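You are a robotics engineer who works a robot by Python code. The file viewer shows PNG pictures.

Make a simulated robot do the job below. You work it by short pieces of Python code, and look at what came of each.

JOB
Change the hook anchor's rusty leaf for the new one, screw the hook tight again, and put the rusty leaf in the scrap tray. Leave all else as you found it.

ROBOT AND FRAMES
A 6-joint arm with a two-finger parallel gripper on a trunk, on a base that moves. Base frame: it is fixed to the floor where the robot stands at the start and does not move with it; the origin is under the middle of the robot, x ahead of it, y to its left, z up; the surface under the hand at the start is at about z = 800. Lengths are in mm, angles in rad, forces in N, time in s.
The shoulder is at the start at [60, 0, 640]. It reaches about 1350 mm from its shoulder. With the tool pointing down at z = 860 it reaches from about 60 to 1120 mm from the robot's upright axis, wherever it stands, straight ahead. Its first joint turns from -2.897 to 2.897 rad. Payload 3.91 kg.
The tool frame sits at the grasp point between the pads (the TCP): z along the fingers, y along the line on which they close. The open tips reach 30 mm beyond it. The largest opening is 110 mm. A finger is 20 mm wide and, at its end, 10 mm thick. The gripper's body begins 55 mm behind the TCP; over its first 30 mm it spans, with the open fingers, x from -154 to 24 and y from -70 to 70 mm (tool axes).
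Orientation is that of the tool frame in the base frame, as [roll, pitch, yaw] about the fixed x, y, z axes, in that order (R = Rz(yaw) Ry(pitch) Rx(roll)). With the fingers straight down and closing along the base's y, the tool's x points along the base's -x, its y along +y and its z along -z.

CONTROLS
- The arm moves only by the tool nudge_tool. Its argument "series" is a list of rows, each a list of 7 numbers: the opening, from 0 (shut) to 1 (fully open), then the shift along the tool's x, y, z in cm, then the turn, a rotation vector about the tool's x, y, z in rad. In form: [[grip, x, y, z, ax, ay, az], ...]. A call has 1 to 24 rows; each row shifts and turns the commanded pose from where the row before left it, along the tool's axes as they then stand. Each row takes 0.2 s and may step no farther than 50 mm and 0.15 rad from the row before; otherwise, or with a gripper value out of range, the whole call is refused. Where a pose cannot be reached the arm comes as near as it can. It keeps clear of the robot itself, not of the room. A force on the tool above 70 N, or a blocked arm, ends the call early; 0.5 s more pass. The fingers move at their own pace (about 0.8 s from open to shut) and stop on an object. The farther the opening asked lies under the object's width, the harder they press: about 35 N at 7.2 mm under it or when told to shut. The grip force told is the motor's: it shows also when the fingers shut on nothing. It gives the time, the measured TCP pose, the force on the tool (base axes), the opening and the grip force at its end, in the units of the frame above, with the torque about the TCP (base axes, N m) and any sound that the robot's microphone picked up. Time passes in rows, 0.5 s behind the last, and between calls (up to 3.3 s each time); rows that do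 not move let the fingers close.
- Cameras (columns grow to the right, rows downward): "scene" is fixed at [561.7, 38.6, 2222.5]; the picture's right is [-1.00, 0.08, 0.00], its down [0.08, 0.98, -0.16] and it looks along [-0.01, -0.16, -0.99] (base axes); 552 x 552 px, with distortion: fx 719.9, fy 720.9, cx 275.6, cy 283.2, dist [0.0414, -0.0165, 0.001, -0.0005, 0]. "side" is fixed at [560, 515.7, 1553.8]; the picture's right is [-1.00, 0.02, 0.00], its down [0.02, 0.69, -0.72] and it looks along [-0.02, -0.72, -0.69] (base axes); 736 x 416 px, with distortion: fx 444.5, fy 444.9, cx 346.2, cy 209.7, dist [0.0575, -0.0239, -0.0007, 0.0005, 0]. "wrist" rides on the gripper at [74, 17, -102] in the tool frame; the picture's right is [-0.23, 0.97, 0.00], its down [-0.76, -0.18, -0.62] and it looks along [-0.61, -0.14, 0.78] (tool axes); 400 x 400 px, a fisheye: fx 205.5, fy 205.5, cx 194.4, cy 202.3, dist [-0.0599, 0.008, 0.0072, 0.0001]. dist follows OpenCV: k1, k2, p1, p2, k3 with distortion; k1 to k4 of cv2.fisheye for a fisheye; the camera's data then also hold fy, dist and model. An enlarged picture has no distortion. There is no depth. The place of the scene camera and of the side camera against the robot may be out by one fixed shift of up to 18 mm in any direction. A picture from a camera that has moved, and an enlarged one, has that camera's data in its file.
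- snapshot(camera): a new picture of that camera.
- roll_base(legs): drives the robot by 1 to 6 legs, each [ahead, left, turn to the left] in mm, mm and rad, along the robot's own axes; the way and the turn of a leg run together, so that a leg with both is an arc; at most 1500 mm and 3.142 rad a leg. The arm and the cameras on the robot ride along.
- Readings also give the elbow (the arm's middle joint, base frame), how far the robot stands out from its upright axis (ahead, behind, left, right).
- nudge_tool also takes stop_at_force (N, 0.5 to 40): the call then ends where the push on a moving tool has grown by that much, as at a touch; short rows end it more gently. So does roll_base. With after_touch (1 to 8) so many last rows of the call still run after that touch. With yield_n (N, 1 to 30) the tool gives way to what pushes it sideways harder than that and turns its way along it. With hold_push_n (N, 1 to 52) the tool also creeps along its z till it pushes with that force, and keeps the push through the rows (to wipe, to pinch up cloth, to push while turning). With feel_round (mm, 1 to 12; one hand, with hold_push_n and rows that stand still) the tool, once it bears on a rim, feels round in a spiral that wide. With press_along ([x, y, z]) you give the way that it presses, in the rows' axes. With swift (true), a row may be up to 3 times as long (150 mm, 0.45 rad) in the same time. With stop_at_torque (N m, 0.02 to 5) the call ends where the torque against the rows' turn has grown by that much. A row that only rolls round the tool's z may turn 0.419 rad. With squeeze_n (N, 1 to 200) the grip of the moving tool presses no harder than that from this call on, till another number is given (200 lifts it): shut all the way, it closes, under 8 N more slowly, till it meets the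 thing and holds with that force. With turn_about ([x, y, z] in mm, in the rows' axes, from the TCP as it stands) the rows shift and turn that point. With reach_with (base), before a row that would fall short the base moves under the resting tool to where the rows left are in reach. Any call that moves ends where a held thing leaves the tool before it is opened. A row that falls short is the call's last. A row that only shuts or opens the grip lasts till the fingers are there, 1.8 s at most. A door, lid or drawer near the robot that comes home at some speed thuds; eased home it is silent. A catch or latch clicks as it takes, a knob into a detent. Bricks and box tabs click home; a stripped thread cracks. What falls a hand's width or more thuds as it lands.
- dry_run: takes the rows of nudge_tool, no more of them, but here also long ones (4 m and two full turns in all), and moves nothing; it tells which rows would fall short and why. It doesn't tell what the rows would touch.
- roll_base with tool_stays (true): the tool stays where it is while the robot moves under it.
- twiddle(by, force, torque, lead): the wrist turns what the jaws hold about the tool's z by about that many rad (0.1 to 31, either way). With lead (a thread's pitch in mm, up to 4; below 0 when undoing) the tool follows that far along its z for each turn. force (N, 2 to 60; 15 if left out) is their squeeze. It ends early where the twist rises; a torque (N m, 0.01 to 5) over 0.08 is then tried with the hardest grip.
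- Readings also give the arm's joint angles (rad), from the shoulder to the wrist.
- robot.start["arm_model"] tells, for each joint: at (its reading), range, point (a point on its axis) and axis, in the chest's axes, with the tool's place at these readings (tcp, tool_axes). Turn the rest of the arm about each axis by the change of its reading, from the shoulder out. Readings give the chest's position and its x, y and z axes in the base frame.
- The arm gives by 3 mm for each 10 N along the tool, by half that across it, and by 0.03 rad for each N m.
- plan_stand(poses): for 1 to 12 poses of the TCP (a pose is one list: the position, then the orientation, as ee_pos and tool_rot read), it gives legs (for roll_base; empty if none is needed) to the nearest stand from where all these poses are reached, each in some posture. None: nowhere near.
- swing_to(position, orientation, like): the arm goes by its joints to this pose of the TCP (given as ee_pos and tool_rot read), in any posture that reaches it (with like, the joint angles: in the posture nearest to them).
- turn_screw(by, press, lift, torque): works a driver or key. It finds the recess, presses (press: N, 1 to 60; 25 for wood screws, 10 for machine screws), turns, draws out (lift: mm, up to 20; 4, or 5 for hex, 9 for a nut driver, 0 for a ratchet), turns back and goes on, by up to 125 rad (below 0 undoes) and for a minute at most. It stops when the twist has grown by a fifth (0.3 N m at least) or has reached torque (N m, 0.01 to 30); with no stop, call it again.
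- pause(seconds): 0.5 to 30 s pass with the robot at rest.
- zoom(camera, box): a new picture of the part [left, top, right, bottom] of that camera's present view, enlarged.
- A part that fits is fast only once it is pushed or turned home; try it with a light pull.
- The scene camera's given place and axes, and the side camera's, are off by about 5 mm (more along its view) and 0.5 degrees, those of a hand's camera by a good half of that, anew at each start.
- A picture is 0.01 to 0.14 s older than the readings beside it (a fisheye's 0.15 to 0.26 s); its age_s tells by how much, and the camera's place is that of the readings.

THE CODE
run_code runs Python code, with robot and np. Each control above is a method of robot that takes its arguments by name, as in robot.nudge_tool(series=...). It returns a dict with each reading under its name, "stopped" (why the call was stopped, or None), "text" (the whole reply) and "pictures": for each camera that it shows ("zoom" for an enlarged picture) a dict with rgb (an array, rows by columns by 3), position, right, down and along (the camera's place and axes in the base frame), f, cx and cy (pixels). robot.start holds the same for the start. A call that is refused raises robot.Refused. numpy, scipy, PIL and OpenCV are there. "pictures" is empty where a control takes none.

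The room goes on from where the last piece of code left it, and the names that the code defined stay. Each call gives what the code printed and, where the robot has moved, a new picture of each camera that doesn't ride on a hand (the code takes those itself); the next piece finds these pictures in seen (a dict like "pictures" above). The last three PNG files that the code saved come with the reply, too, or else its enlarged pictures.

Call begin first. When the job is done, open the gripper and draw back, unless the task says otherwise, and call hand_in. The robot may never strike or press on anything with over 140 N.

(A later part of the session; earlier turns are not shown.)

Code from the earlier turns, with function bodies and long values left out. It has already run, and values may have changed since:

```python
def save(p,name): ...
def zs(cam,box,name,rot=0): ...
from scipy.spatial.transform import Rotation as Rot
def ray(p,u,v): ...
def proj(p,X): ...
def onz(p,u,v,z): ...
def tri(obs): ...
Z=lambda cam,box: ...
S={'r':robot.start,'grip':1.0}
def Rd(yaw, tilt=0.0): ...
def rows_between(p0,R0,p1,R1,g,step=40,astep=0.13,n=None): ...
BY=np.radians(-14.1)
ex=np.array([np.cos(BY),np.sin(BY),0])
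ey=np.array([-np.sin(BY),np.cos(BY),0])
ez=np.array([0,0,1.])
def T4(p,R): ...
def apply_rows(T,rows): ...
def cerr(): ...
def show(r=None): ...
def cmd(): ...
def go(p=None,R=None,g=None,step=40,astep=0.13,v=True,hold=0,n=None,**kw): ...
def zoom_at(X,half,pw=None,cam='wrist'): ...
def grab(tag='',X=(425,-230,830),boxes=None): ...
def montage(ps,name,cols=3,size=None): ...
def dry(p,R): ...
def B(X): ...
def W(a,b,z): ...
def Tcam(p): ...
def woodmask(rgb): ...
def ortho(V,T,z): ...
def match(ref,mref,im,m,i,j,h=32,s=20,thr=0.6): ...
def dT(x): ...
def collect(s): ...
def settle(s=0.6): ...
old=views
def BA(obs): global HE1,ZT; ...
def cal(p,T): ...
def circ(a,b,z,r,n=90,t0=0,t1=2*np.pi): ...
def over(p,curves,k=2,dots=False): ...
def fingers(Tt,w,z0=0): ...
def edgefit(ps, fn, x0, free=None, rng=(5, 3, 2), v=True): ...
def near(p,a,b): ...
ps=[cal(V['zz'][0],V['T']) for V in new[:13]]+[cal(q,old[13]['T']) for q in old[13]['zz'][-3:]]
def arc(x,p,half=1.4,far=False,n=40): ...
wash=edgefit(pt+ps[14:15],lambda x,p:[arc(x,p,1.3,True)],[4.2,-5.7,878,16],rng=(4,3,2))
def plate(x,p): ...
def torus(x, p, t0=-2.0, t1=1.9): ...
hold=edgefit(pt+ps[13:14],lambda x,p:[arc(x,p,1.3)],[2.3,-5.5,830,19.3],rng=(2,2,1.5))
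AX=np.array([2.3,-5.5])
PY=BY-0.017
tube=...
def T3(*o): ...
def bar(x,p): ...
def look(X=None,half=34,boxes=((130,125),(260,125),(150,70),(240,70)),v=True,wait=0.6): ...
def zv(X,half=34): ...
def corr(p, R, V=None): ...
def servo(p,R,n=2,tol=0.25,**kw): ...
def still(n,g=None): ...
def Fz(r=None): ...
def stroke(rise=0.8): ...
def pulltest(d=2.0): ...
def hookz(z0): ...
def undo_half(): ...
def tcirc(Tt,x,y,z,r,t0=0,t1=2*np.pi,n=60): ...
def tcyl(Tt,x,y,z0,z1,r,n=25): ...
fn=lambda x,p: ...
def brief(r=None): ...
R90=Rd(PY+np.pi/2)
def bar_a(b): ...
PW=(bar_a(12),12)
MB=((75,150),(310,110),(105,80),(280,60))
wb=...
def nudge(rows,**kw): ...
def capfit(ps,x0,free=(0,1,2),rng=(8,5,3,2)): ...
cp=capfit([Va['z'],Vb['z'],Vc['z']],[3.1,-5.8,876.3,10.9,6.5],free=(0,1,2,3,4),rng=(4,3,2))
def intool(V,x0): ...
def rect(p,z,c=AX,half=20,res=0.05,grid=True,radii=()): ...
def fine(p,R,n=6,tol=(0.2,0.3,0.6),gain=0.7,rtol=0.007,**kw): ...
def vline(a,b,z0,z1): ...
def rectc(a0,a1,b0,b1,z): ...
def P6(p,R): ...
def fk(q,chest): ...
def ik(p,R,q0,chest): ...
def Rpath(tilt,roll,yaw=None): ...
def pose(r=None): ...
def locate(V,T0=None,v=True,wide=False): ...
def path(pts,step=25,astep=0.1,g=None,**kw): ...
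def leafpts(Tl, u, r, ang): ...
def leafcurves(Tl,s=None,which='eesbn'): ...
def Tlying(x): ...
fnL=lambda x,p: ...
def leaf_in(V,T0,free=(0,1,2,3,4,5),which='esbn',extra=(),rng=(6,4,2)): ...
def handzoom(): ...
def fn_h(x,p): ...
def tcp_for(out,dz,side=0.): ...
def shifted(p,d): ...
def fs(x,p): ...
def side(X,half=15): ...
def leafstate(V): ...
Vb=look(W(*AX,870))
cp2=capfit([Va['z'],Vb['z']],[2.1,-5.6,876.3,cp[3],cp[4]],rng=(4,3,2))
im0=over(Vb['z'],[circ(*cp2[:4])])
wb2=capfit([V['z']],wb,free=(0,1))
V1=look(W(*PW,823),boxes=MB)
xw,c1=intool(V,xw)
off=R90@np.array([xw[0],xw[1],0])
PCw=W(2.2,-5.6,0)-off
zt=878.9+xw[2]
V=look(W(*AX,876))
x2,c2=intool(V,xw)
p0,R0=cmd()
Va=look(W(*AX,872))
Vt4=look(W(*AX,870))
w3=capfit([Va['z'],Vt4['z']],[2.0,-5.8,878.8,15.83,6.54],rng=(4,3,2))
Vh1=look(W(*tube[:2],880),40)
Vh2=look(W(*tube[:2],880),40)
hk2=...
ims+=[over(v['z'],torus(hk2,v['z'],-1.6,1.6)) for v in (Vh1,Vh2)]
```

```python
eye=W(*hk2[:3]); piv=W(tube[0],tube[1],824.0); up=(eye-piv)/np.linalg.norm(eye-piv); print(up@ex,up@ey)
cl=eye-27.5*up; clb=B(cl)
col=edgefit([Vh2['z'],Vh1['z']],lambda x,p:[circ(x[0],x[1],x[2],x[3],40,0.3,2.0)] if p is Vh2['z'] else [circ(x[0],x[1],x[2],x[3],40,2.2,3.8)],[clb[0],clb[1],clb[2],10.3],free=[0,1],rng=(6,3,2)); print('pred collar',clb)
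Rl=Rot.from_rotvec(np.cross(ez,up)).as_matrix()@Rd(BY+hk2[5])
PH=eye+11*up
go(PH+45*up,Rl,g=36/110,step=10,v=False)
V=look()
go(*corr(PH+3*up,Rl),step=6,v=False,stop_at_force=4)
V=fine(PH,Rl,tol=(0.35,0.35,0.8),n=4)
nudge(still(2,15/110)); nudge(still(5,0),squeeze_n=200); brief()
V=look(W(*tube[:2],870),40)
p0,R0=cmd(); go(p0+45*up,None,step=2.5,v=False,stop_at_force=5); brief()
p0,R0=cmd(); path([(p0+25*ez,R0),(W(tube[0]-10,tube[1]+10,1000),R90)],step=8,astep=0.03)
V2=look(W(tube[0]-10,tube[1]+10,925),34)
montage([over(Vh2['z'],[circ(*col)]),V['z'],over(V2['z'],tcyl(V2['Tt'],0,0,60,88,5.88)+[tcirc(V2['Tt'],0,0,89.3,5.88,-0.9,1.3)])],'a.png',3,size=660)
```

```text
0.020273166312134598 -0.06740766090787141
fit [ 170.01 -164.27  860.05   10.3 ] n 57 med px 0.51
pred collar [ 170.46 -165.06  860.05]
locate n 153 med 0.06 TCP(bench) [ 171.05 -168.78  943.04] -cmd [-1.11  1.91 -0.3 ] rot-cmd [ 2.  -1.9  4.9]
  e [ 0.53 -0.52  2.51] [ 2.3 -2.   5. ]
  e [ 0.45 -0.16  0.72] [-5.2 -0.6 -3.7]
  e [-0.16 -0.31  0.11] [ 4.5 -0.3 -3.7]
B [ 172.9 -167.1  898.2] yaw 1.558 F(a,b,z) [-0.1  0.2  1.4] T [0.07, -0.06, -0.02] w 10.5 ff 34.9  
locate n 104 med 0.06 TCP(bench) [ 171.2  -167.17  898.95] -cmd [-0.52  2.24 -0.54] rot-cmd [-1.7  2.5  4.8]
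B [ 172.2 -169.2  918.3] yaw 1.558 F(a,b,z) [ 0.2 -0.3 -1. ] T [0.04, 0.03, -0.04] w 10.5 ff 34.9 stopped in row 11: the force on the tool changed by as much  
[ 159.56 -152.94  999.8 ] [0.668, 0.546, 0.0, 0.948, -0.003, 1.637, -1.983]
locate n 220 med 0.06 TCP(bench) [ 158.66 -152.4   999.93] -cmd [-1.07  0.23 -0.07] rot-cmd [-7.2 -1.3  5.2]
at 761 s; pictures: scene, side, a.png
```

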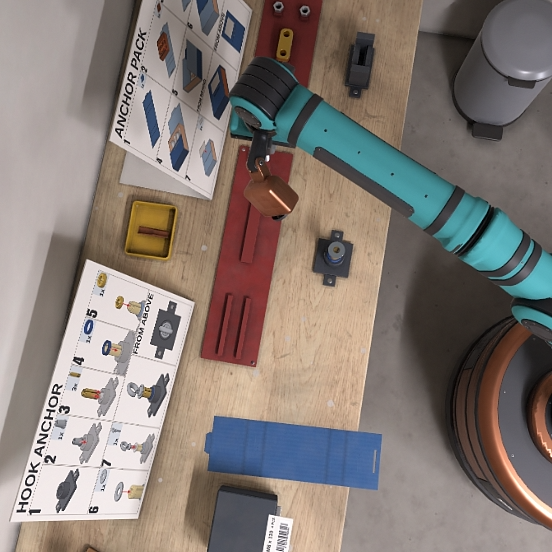

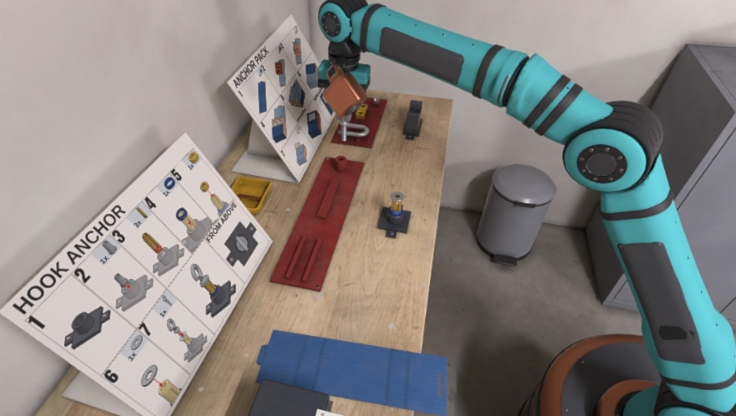

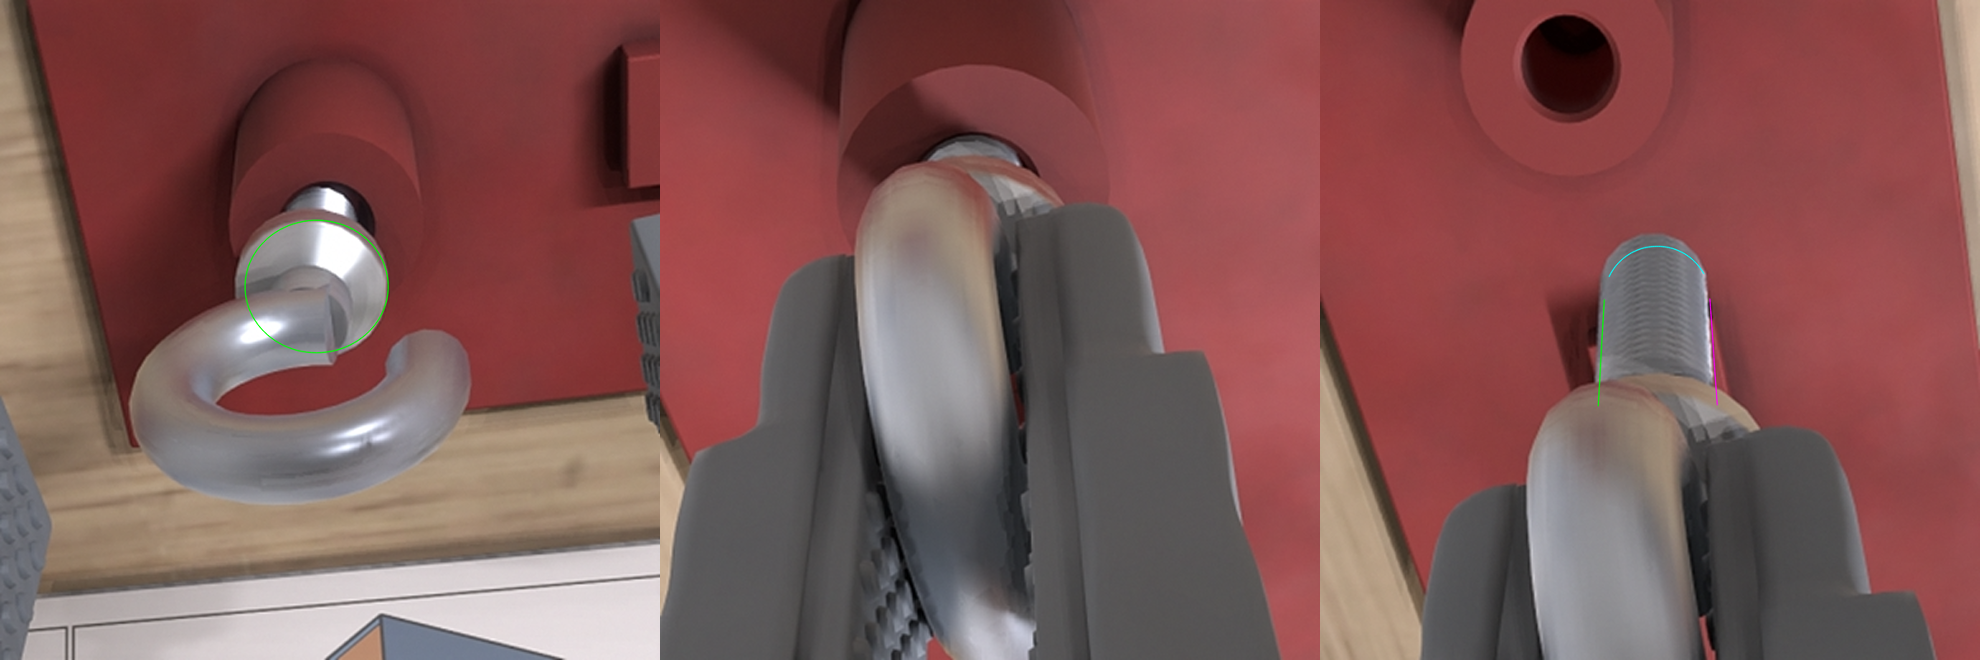

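```python
for T,r in S['log'][-3:]: print(r['time'],B(r['ee_pos']).round(1),r['force'],r['stopped'])
R0_=Rd(PY)
path([(W(80,-70,1005),Rd(PY+0.8)),(W(*AX,995),R0_)],step=15)
V=look(W(*AX,915),34)
s1=side(W(*AX,915),24)
def shank(Tt,x,p):
    # x: (x,y) at tool z=45, (x,y) at tip, tip z, r
    P0=(Tt@np.array([x[0],x[1],45,1]))[:3]; P1=(Tt@np.array([x[2],x[3],x[4],1]))[:3]
    d=(P1-P0)/np.linalg.norm(P1-P0); v=p['position']-P1; v-=d*(v@d); dist=np.linalg.norm(v); v/=dist; w=np.cross(d,v)
    da=np.arccos(x[5]/dist); t0=0.45 if p is V['z'] else 0.2
    out=[P0+(P1-P0)*np.linspace(t0,0.93,30)[:,None]+x[5]*(np.cos(da)*v+s*np.sin(da)*w) for s in (-1,1)]
    t=np.linspace(-1.0,1.0,25); out.append(P1+x[5]*(np.cos(t)[:,None]*v+np.sin(t)[:,None]*w)); return out
Tt=V['Tt']
xs_=edgefit([V['z'],s1],lambda x,p:shank(Tt,x,p),[0.5,0,1.0,0,89.8,5.88],free=[0,1,2,3,4],rng=(7,4,2))
montage([over(V['z'],shank(Tt,xs_,V['z'])),over(s1,shank(Tt,xs_,s1)+fingers(Tt,10.5)+[circ(*w3[:4])],2)],'a.png',2,size=1000)
```

```text
757.5 [ 172.2 -169.2  918.3] [0.1, -0.3, -1.0] stopped in row 11: the force on the tool changed by as much as was asked; the commanded pose now lies on the row's line, as far along as the tool got
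758.8 [ 171.8 -168.8  944.1] [0.0, 0.2, -1.1] None
760.7 [ 159.6 -152.9  999.8] [-0.4, -0.2, -0.3] None
[  1.53  -5.7  993.3 ] [0.565, 0.164, 0.0, 1.518, -0.007, 1.456, -0.307]
locate n 305 med 0.03 TCP(bench) [  0.97  -4.11 994.26] -cmd [-1.33  1.39 -0.74] rot-cmd [-8.   4.3  4.2]
fit [ 1.13  0.01  1.28 -0.17 89.98  5.88] n 169 med px 0.24
at 767 s; pictures: scene, side, a.png
```

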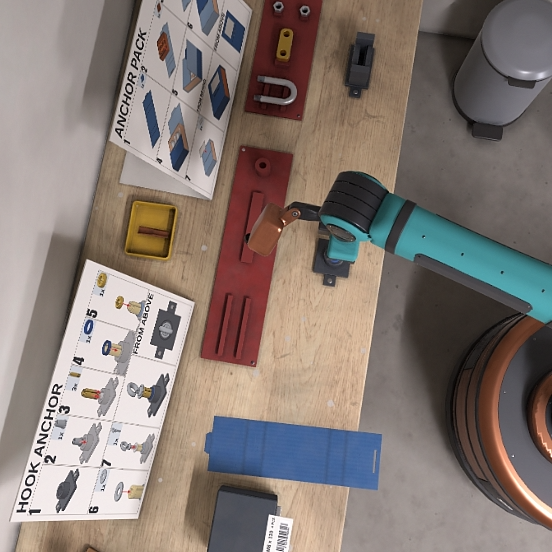

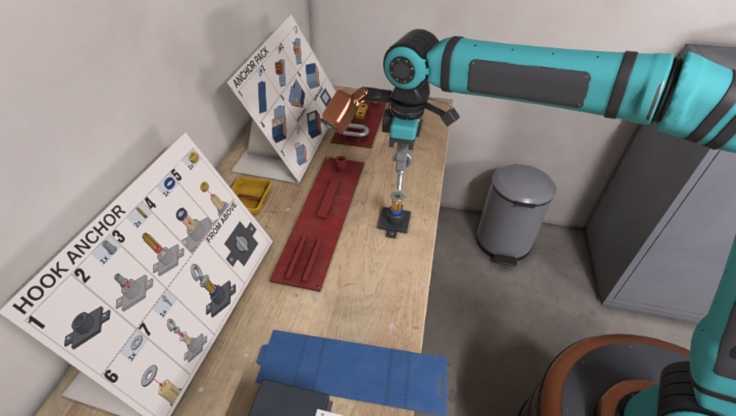

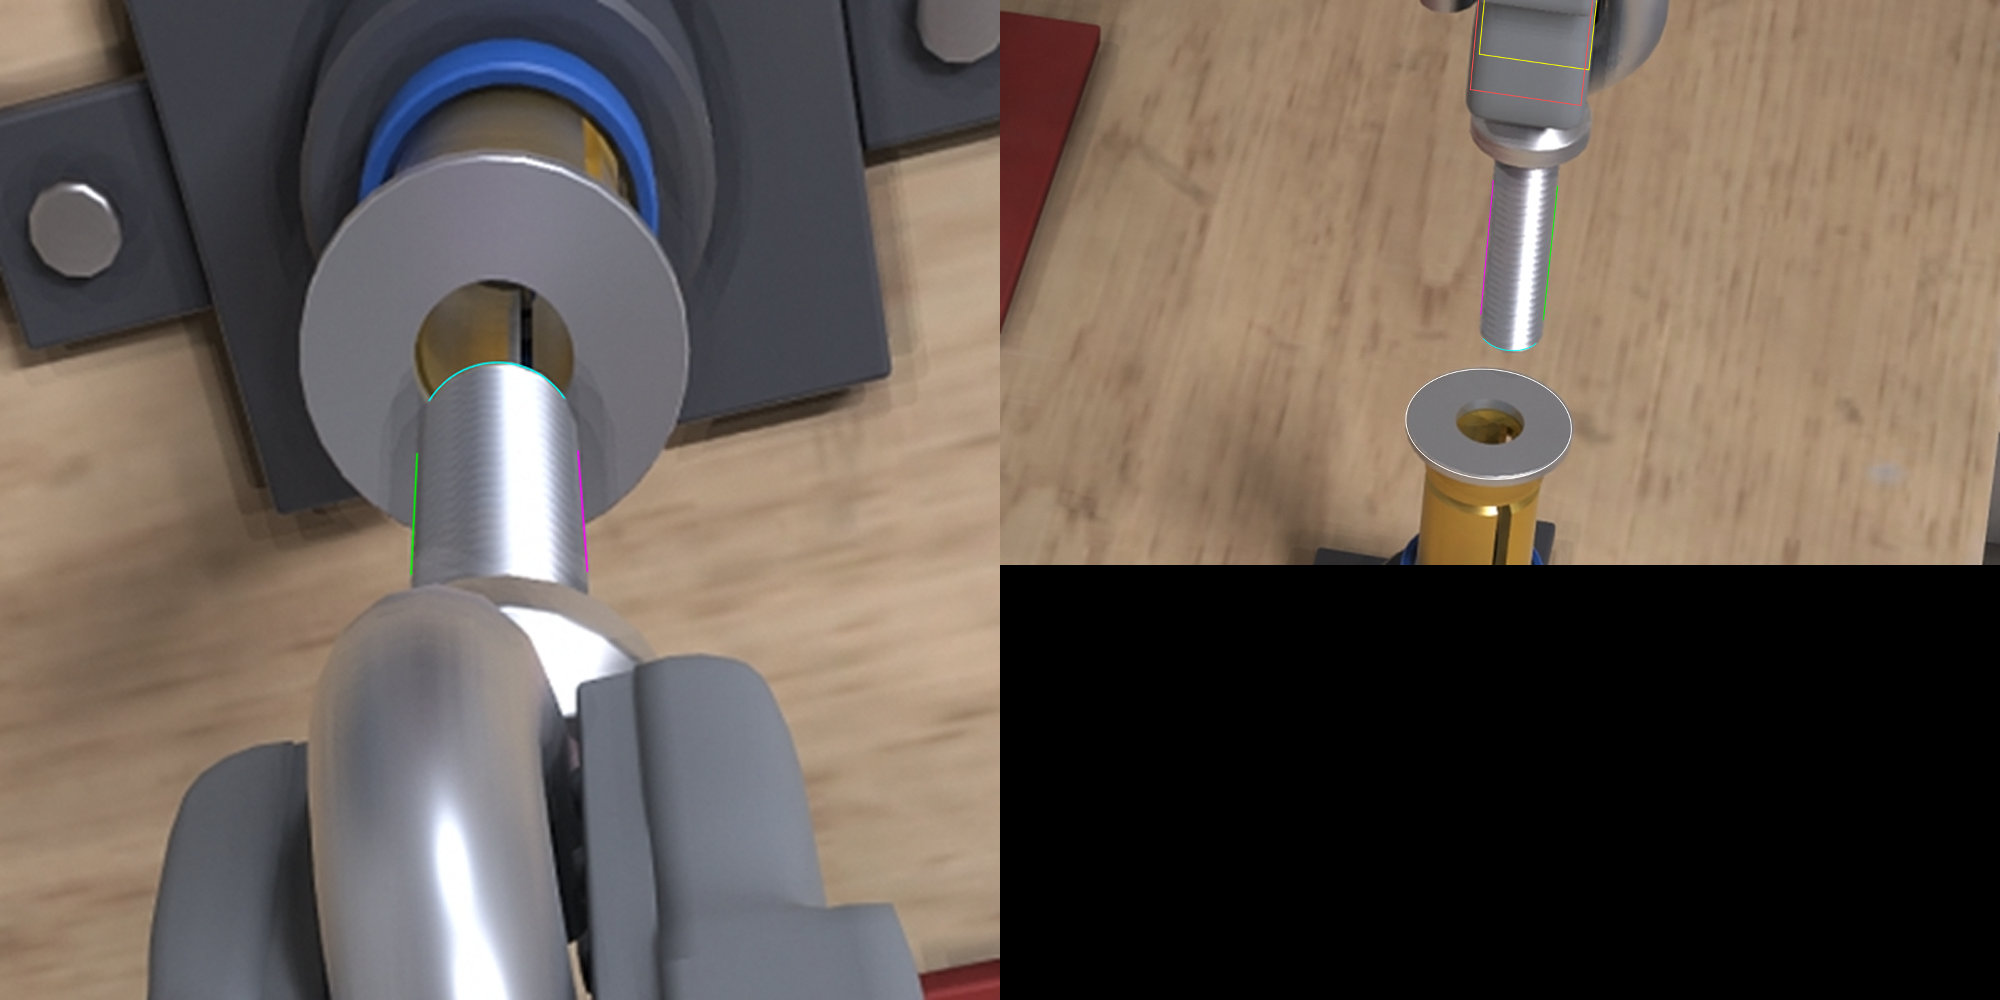

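```python
TIP=np.array([1.25,-0.15,90.0])
def tip_at(a,b,z,R=R0_): return W(a,b,z)-R@TIP
def tipstate(V): t=B((V['Tt']@np.r_[TIP,1])[:3]); print('   tip',t); return t
go(*corr(tip_at(2.0,-6.1,885),R0_),step=4,v=False,stop_at_force=4)
V=fine(tip_at(2.0,-6.1,882),R0_,tol=(0.25,0.25,0.8),gain=0.6,n=7); tipstate(V)
ims=[]
for a,b,z in ((2.0,-6.1,872),(2.2,-5.7,858),(2.3,-5.5,846)):
    go(corr(tip_at(a,b,z),R0_)[0],None,step=0.8,v=False,stop_at_force=3,hold=2); brief(); st=S['r']['stopped']
    V=look(v=False); tipstate(V); ims.append(side(W(*AX,870),18))
    if st: break
montage(ims,'a.png',2,size=800)
```

```text
e [ 0.03 -1.    2.44] [ 0.8 -4.5 -4.6]
  e [-0.1   0.1   1.53] [ 1.  -4.4 -4.6]
  e [ 0.77 -0.23  0.07] [ 0.9 -4.5 -4.6]
  e [ 0.78 -0.26  0.09] [ 1.  -4.4 -4.6]
  e [-0.2  -0.3   0.16] [ 0.9 -4.5 -4.6]
  e [-0.2  -0.28  0.19] [ 0.8 -4.5 -4.6]
  e [-0.19 -0.28  0.18] [ 0.9 -4.4 -4.6]
  e [-0.17 -0.29  0.18] [ 0.9 -4.5 -4.6]
   tip [  2.2   -6.21 882.18]
B [  3.5  -5.5 962.6] yaw -0.004 F(a,b,z) [-0.3 -0.  -1.7] T [0.01, 0.02, 0.0] w 10.5 ff 35.3  
   tip [  2.28  -5.2  871.9 ]
B [  4.   -4.3 947.2] yaw -0.004 F(a,b,z) [-0.1 -0.  -1.5] T [0.01, -0.04, 0.0] w 10.5 ff 35.1  
   tip [  2.56  -4.87 857.38]
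B [  4.4  -5.4 934.9] yaw -0.004 F(a,b,z) [-0.1 -0.2 -1.4] T [0.02, 0.0, 0.01] w 10.5 ff 35.5  
   tip [  2.97  -5.7  845.48]
at 789 s; pictures: scene, side, a.png
```

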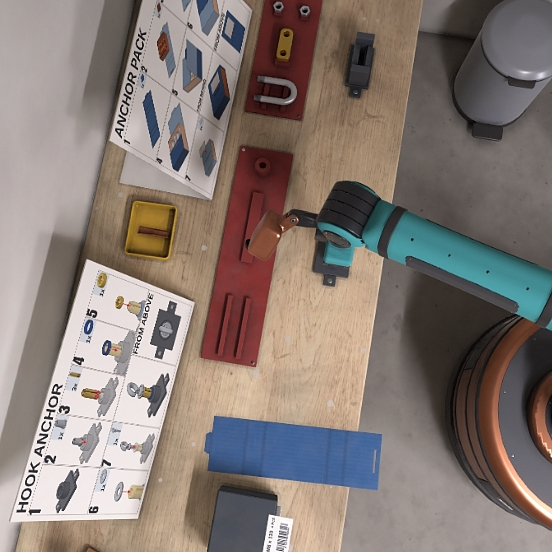

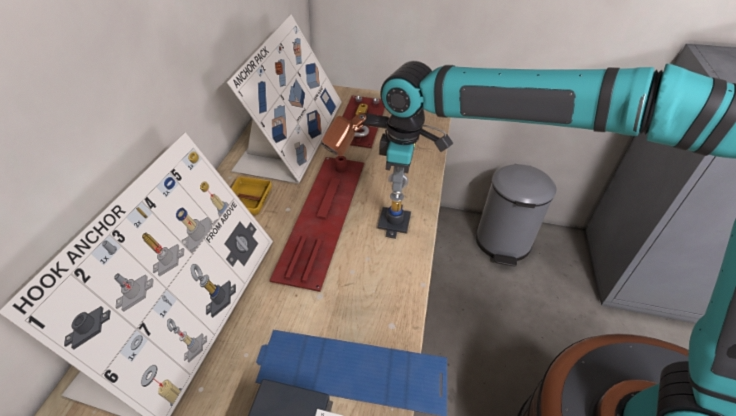

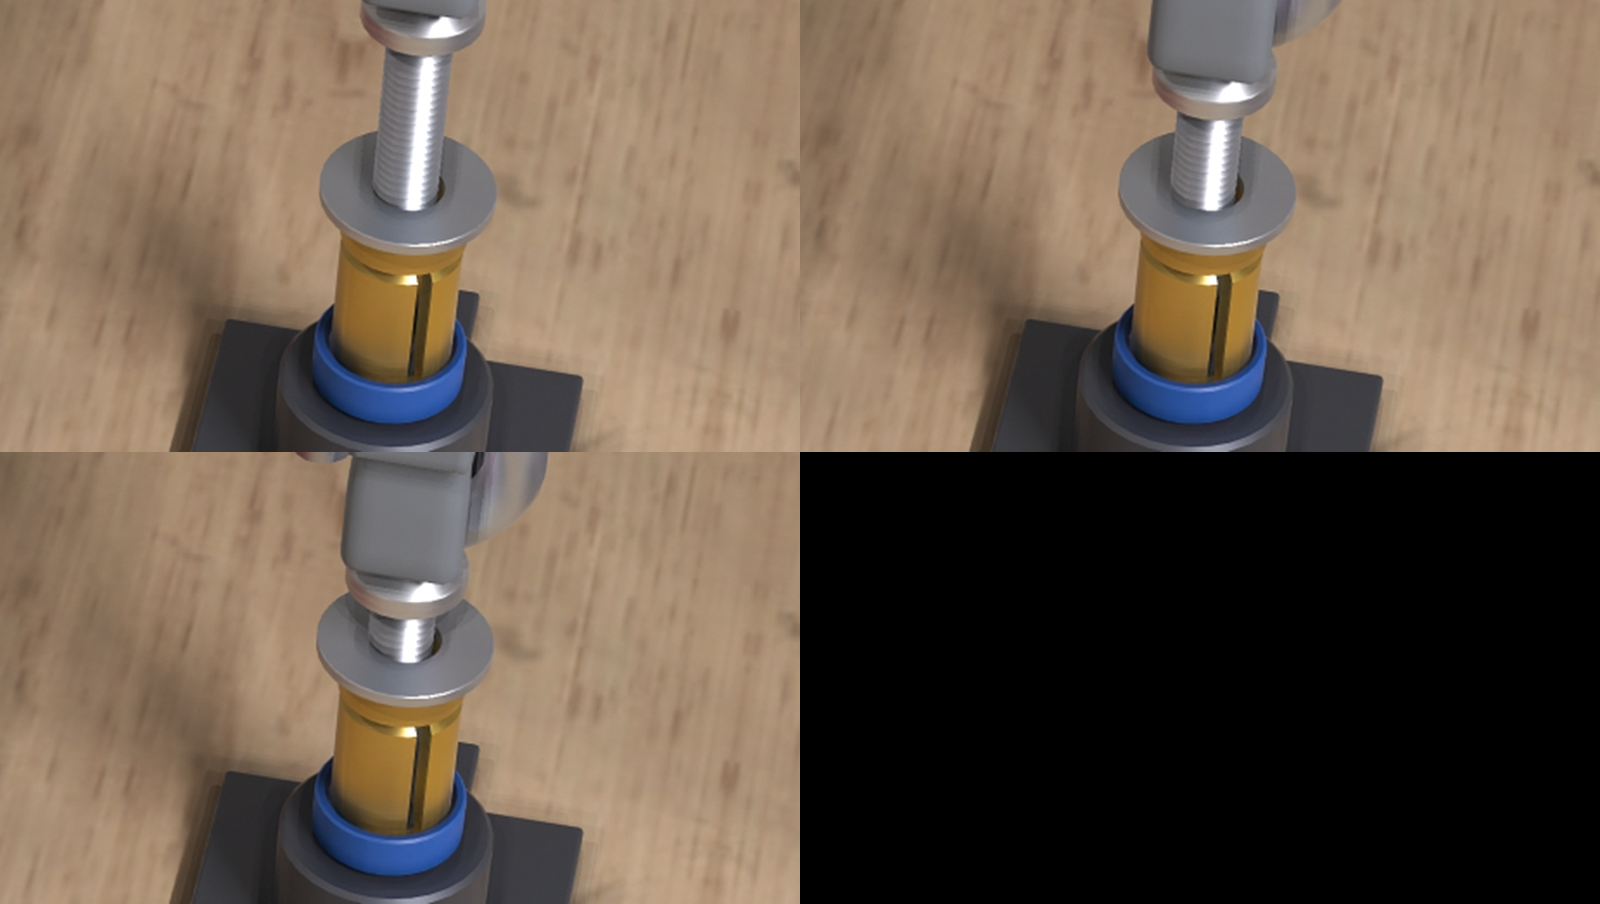

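```python
V=fine(tip_at(2.3,-5.5,843),R0_,tol=(0.3,0.3,1.0),gain=0.6,n=5)
p0,R0=cmd(); go(p0-7*ez,None,step=0.5,v=False,stop_at_force=3,hold=2); brief()
V=look(v=False); tipstate(V)
def spin(ang,dz,n,about=TIP,g=0,hold=3,**kw):
    # turn about the hook's axis; ang>0 tightens, dz>0 goes down
    c=np.array([about[0],about[1],0.]); Rz=Rot.from_rotvec([0,0,ang/n]).as_matrix(); d=c-Rz@c
    return nudge([[g,float(d[0]/10),float(d[1]/10),dz/n/10,0,0,ang/n]]*n+still(hold,g),**kw)
spin(-np.pi/2,0.3,12); brief()
V=look(v=False); tipstate(V)
for i in range(2):
    spin(np.pi/2,0.9,12,stop_at_torque=0.3); brief()
    if S['r']['stopped']: break
    V=look(v=False); tipstate(V)
```

```text
e [ 0.33 -0.4   2.49] [ 1.1 -4.2 -4.6]
  e [0.13 0.74 0.57] [ 1.1 -4.2 -4.6]
  e [-0.45  0.17  0.71] [ 1.1 -4.2 -4.6]
  e [-0.46  0.17  0.69] [ 1.1 -4.2 -4.6]
  e [ 0.49  0.48 -0.21] [ 1.  -4.2 -4.6]
  e [-0.36 -0.51 -0.12] [ 1.  -4.3 -4.6]
B [  4.   -5.7 929.9] yaw -0.004 F(a,b,z) [ 0.7  0.5 -0.3] T [-0.01, -0.02, 0.0] w 10.5 ff 34.5 stopped in row 10: the force on the tool changed by as much  
   tip [  2.52  -5.38 839.95]
B [  2.1 -11.  932.9] yaw 1.573 F(a,b,z) [ -0.8 -25.2   0.9] T [-0.16, 0.06, 0.01] w 0.0 ff 27.2 stopped in row 15: the held thing left the tool; the command 
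Traceback (most recent call last):
  File "code74", line 9, in <module>
    spin(-np.pi/2,0.3,12); brief()
    ~~~~^^^^^^^^^^^^^^^^^
  File "code74", line 8, in spin
    return nudge([[g,float(d[0]/10),float(d[1]/10),dz/n/10,0,0,ang/n]]*n+still(hold,g),**kw)
  File "code40", line 5, in nudge
    if r['stopped'] and 'left the tool' in r['stopped']: brief(); raise RuntimeError(r['stopped'])
                                                                  ^^^^^^^^^^^^^^^^^^^^^^^^^^^^^^^^
RuntimeError: stopped in row 15: the held thing left the tool; the commanded pose is now the measured one
at 801 s; pictures: scene, side, 2012_zoom.png, 2013_zoom.png, 2014_zoom.png
```

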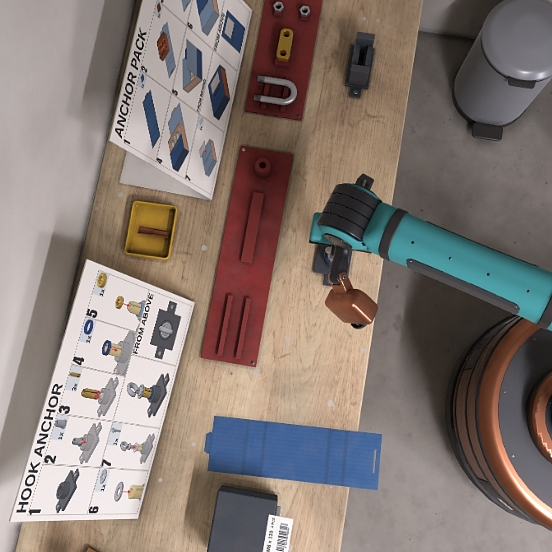

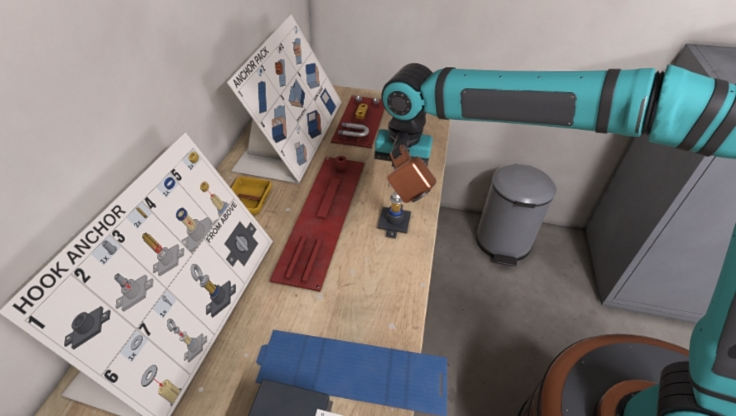

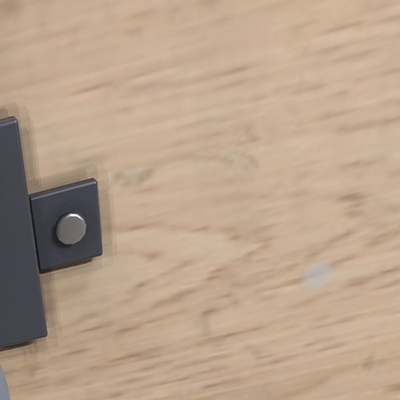

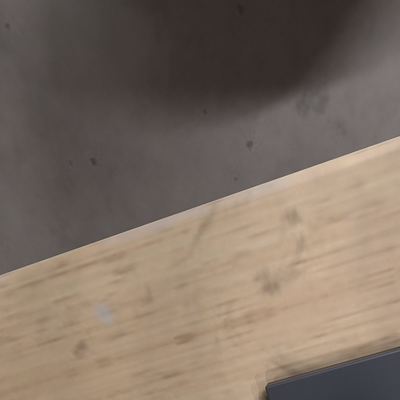

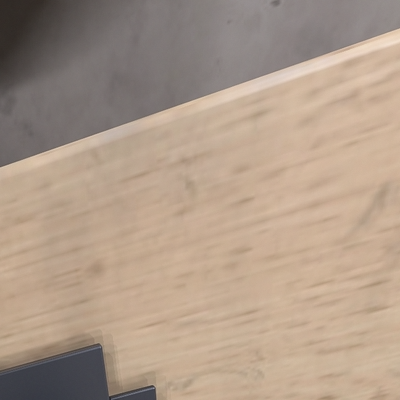

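```python
print(S['r']['text'])
V=look(W(*AX,900),50,wait=0)
s1=side(W(*AX,885),26); s2=zoom_at(W(*AX,900),30,cam='scene')
montage([V['z'],s2,s1,V['pw']],'a.png',2,size=800)
```

```text
time: 801.4
ee_pos: [424.4, -241.2, 932.9]
tool_rot: [-3.137, -0.031, -1.832]
force: [-1.1, -7.3, -0.8]
mean force: [-6.95, -24.26, 0.88]
ft_torque: [-0.16, 0.06, 0.01]
gripper_width: 0.0
finger_force: 27.2
joint angles: [0.569, 0.171, 0.0, 1.621, -0.028, 1.332, -1.873]
elbow: [-37.1, 62.0, 1216.8]
joints allow a turn about the tool's z of: [4.887, -1.047]
robot x, y, heading: [-220.5, 138.0, 0.003]
stands out: [710.0, 305.0, 305.0, 471.0]
chest position: [-157.9, 138.8, 638.7]
chest axes: [[1.0, -0.0001, -0.0032], [0.0001, 1.0, 0.0022], [0.0032, -0.0022, 1.0]]
stopped in row 15: the held thing left the tool; the commanded pose is now the measured one
locate n 144 med 0.03 TCP(bench) [  1.3  -10.72 931.82] -cmd [-0.84  0.29 -1.08] rot-cmd [ 4.1 -0.3  0.3]
at 801 s; pictures: a.png
```

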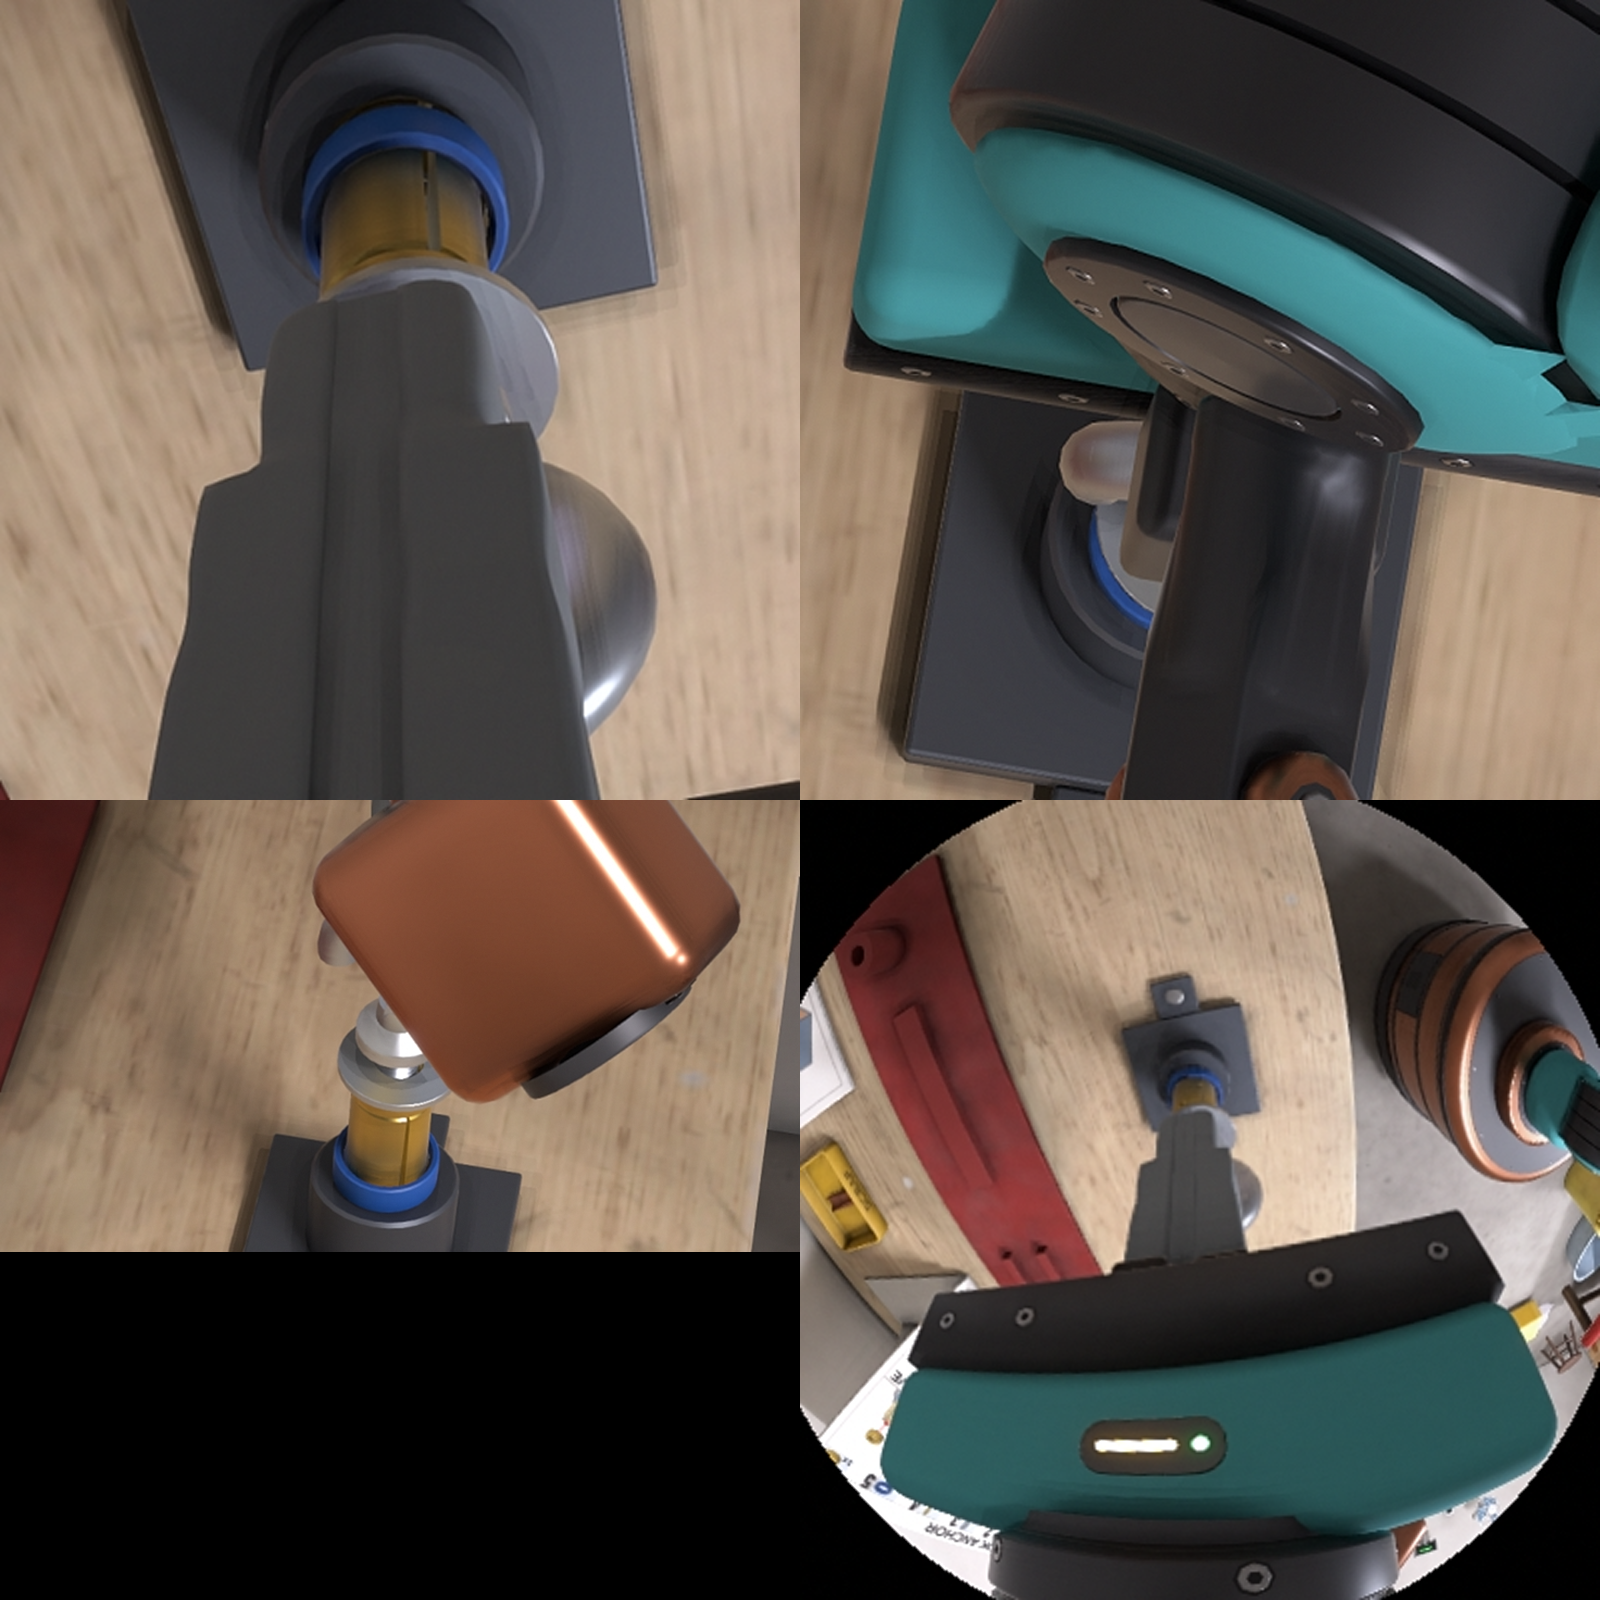

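```python
p0,R0=cmd()
go(p0-6*ey,None,step=1,v=False,hold=3); brief()
go(p0-16*ey,R90,step=1.5,astep=0.006,v=False,hold=3); brief()
V=look(W(*AX,890),45); im0=V['z']
go(p0-22*ey+55*ez,R90,step=6,v=False,stop_at_force=4); brief()
path([(W(*AX,990),R90)],g=64/110,step=10)
Va=look(W(*AX,885),34)
path([(W(*AX,990),Rd(PY))],step=10)
Vb=look(W(*AX,885),34)
s1=side(W(*AX,870),24)
montage([im0,over(Va['z'],[circ(*wash),circ(*AX,841.4,12.7)]),over(Vb['z'],[circ(*wash),circ(*AX,841.4,12.7)]),over(s1,[circ(*wash),circ(*AX,841.4,12.7)],1)],'a.png',2,size=800)
```

```text
B [  2.4 -16.2 933.1] yaw 1.570 F(a,b,z) [-0.1  0.   1.3] T [0.0, 0.01, 0.0] w 0.0 ff 26.6  
B [  0.9 -27.  932.8] yaw 1.571 F(a,b,z) [0.1 0.3 0.1] T [0.02, 0.0, 0.0] w 0.0 ff 27.8  
locate n 147 med 0.04 TCP(bench) [  0.55 -26.25 931.79] -cmd [-1.6   0.76 -1.11] rot-cmd [10.9 -8.8 -0.4]
B [  1.7 -32.2 987.2] yaw 1.571 F(a,b,z) [-0.4 -0.2  0.4] T [-0.01, -0.01, -0.01] w 0.0 ff 27.3  
[  2.02  -6.81 988.9 ] [0.574, 0.166, 0.0, 1.525, 0.016, 1.449, -1.883]
locate n 162 med 0.03 TCP(bench) [  1.17  -5.73 988.99] -cmd [-1.13 -0.23 -1.01] rot-cmd [12.4 -7.5 -0.9]
[  2.12  -5.96 989.3 ] [0.574, 0.164, 0.0, 1.525, 0.019, 1.449, -0.309]
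locate n 282 med 0.03 TCP(bench) [  1.35  -5.4  989.16] -cmd [-0.95  0.1  -0.84] rot-cmd [14.5 -9.1 -4.7]
at 815 s; pictures: scene, side, a.png
```

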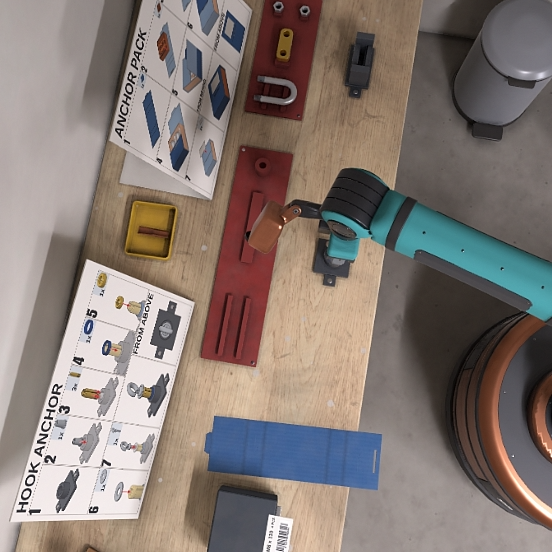

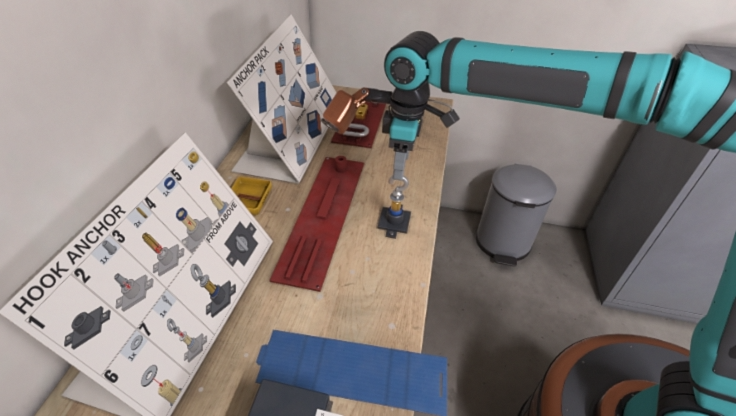

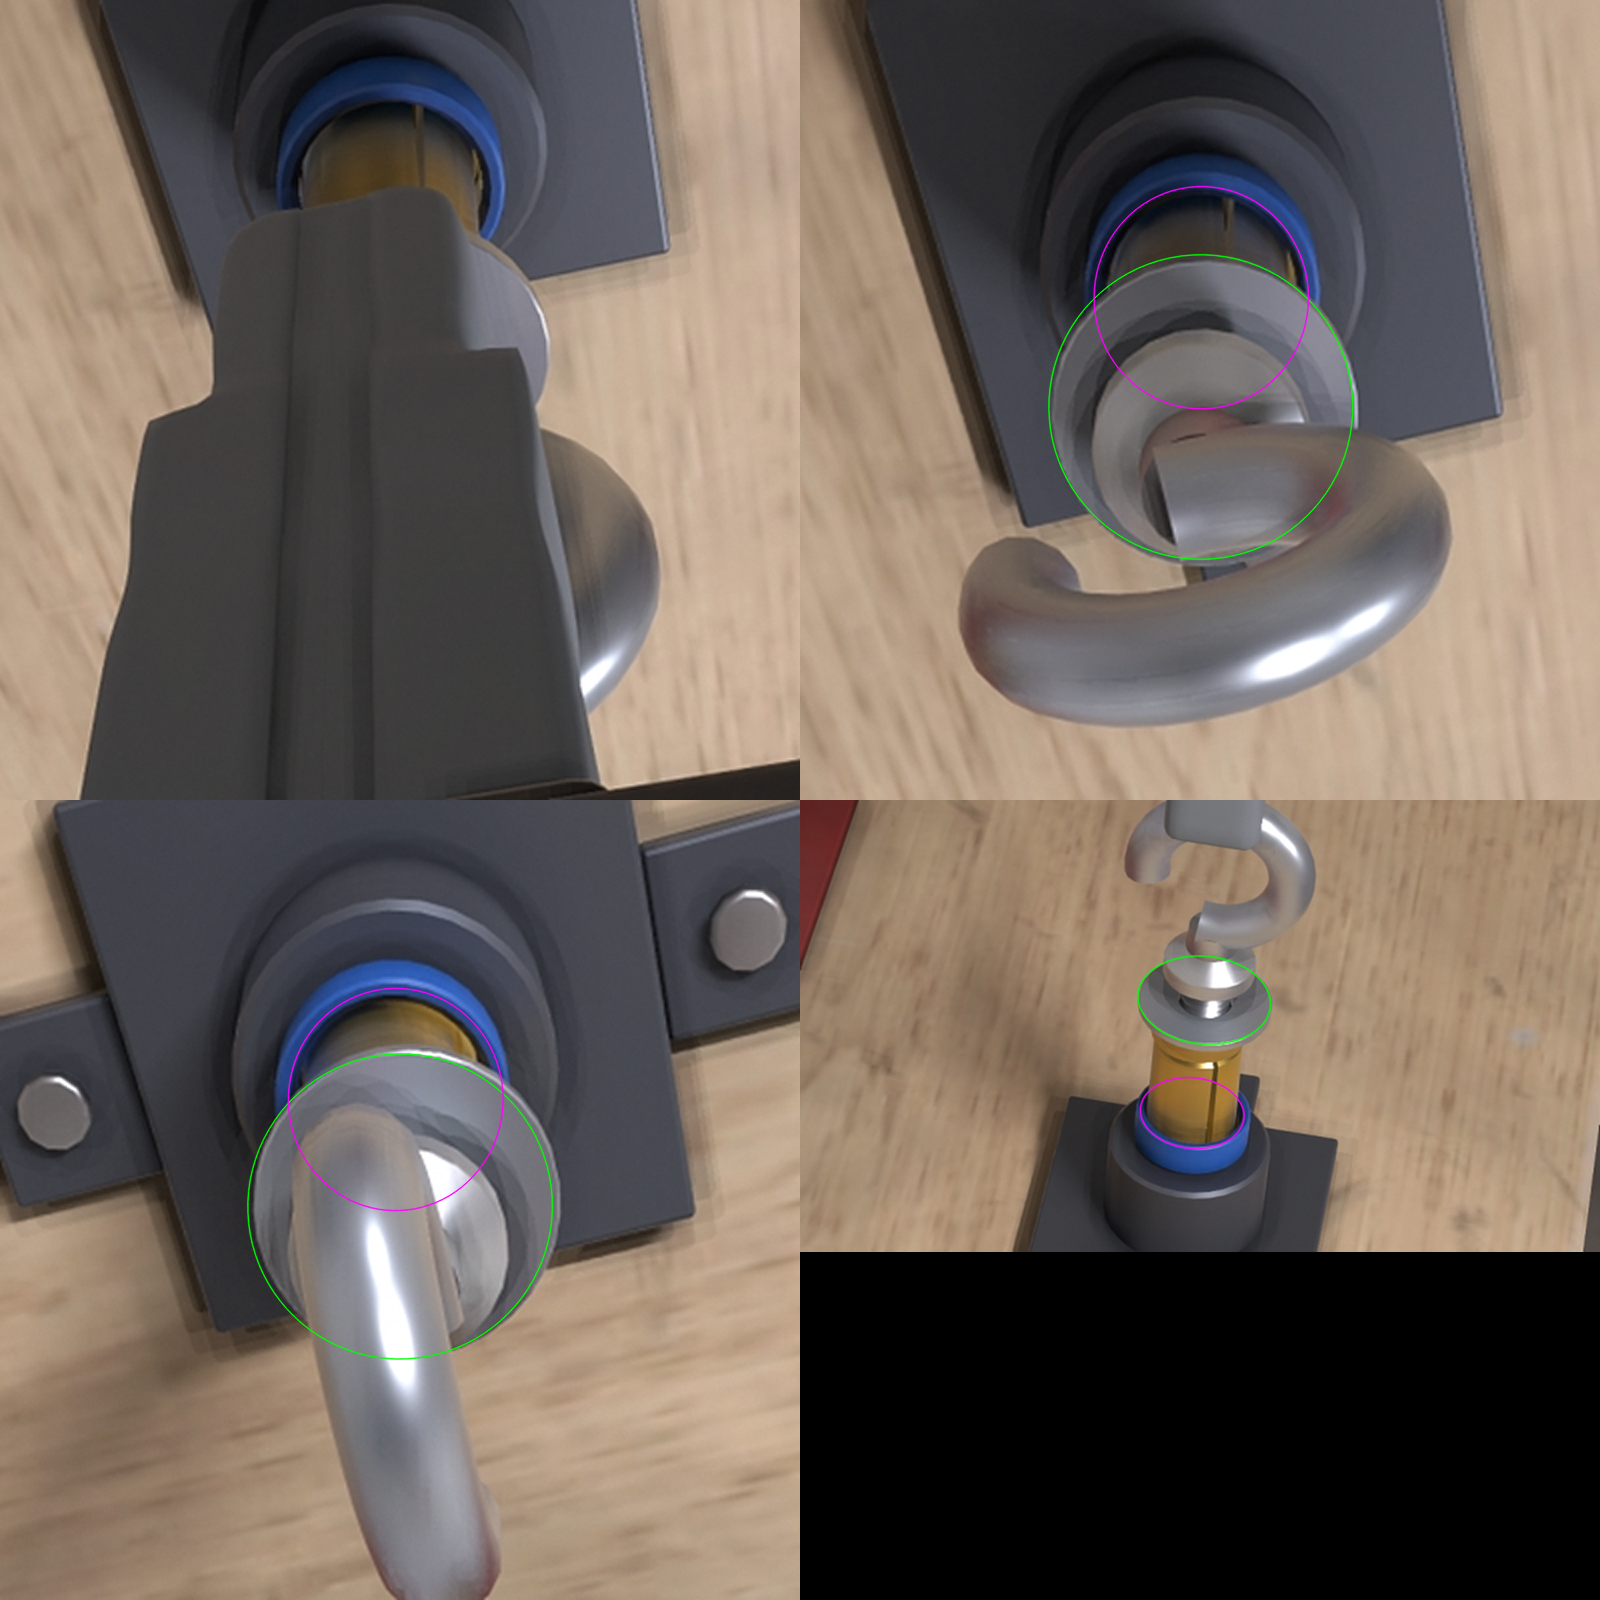

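```python
h3=edgefit([Va['z'],Vb['z'],s1],lambda x,p:torus(x,p,-1.6,1.6),[2.3,-5.3,918.5,16.75,5.45,0.0],free=[0,1,2,5],rng=(10,6,3,2)); print(h3[5])
path([(W(-70,AX[1],990),Rd(PY,0.7)),(W(-50,AX[1],900),Rd(PY,0.7))],step=15,g=80/110)
Vc=look(W(*AX,858),36)
q2=zv(W(*AX,885),34)
ref=cal(old[13]['zz'][-3],old[13]['T'])
cur=[circ(*wash),circ(*AX,841.4,12.7),circ(*AX,865,11),circ(*hold)]
montage([over(Vc['z'],cur),over(q2,cur+torus(h3,q2)),over(ref,cur),over(ps[14],cur)],'a.png',2,size=800)
```

```text
fit [  2.12  -5.73 918.35  16.75   5.45  -0.03] n 197 med px 0.22
-0.026394366670645923
[-49.86  -3.86 899.1 ] [0.675, -0.075, 0.0, 2.059, 0.517, 0.562, -0.759]
locate n 188 med 0.05 TCP(bench) [-50.26  -4.47 898.88] -cmd [-0.26  1.03 -1.12] rot-cmd [10.5 -2.7 -7.4]
at 820 s; pictures: scene, side, a.png
```

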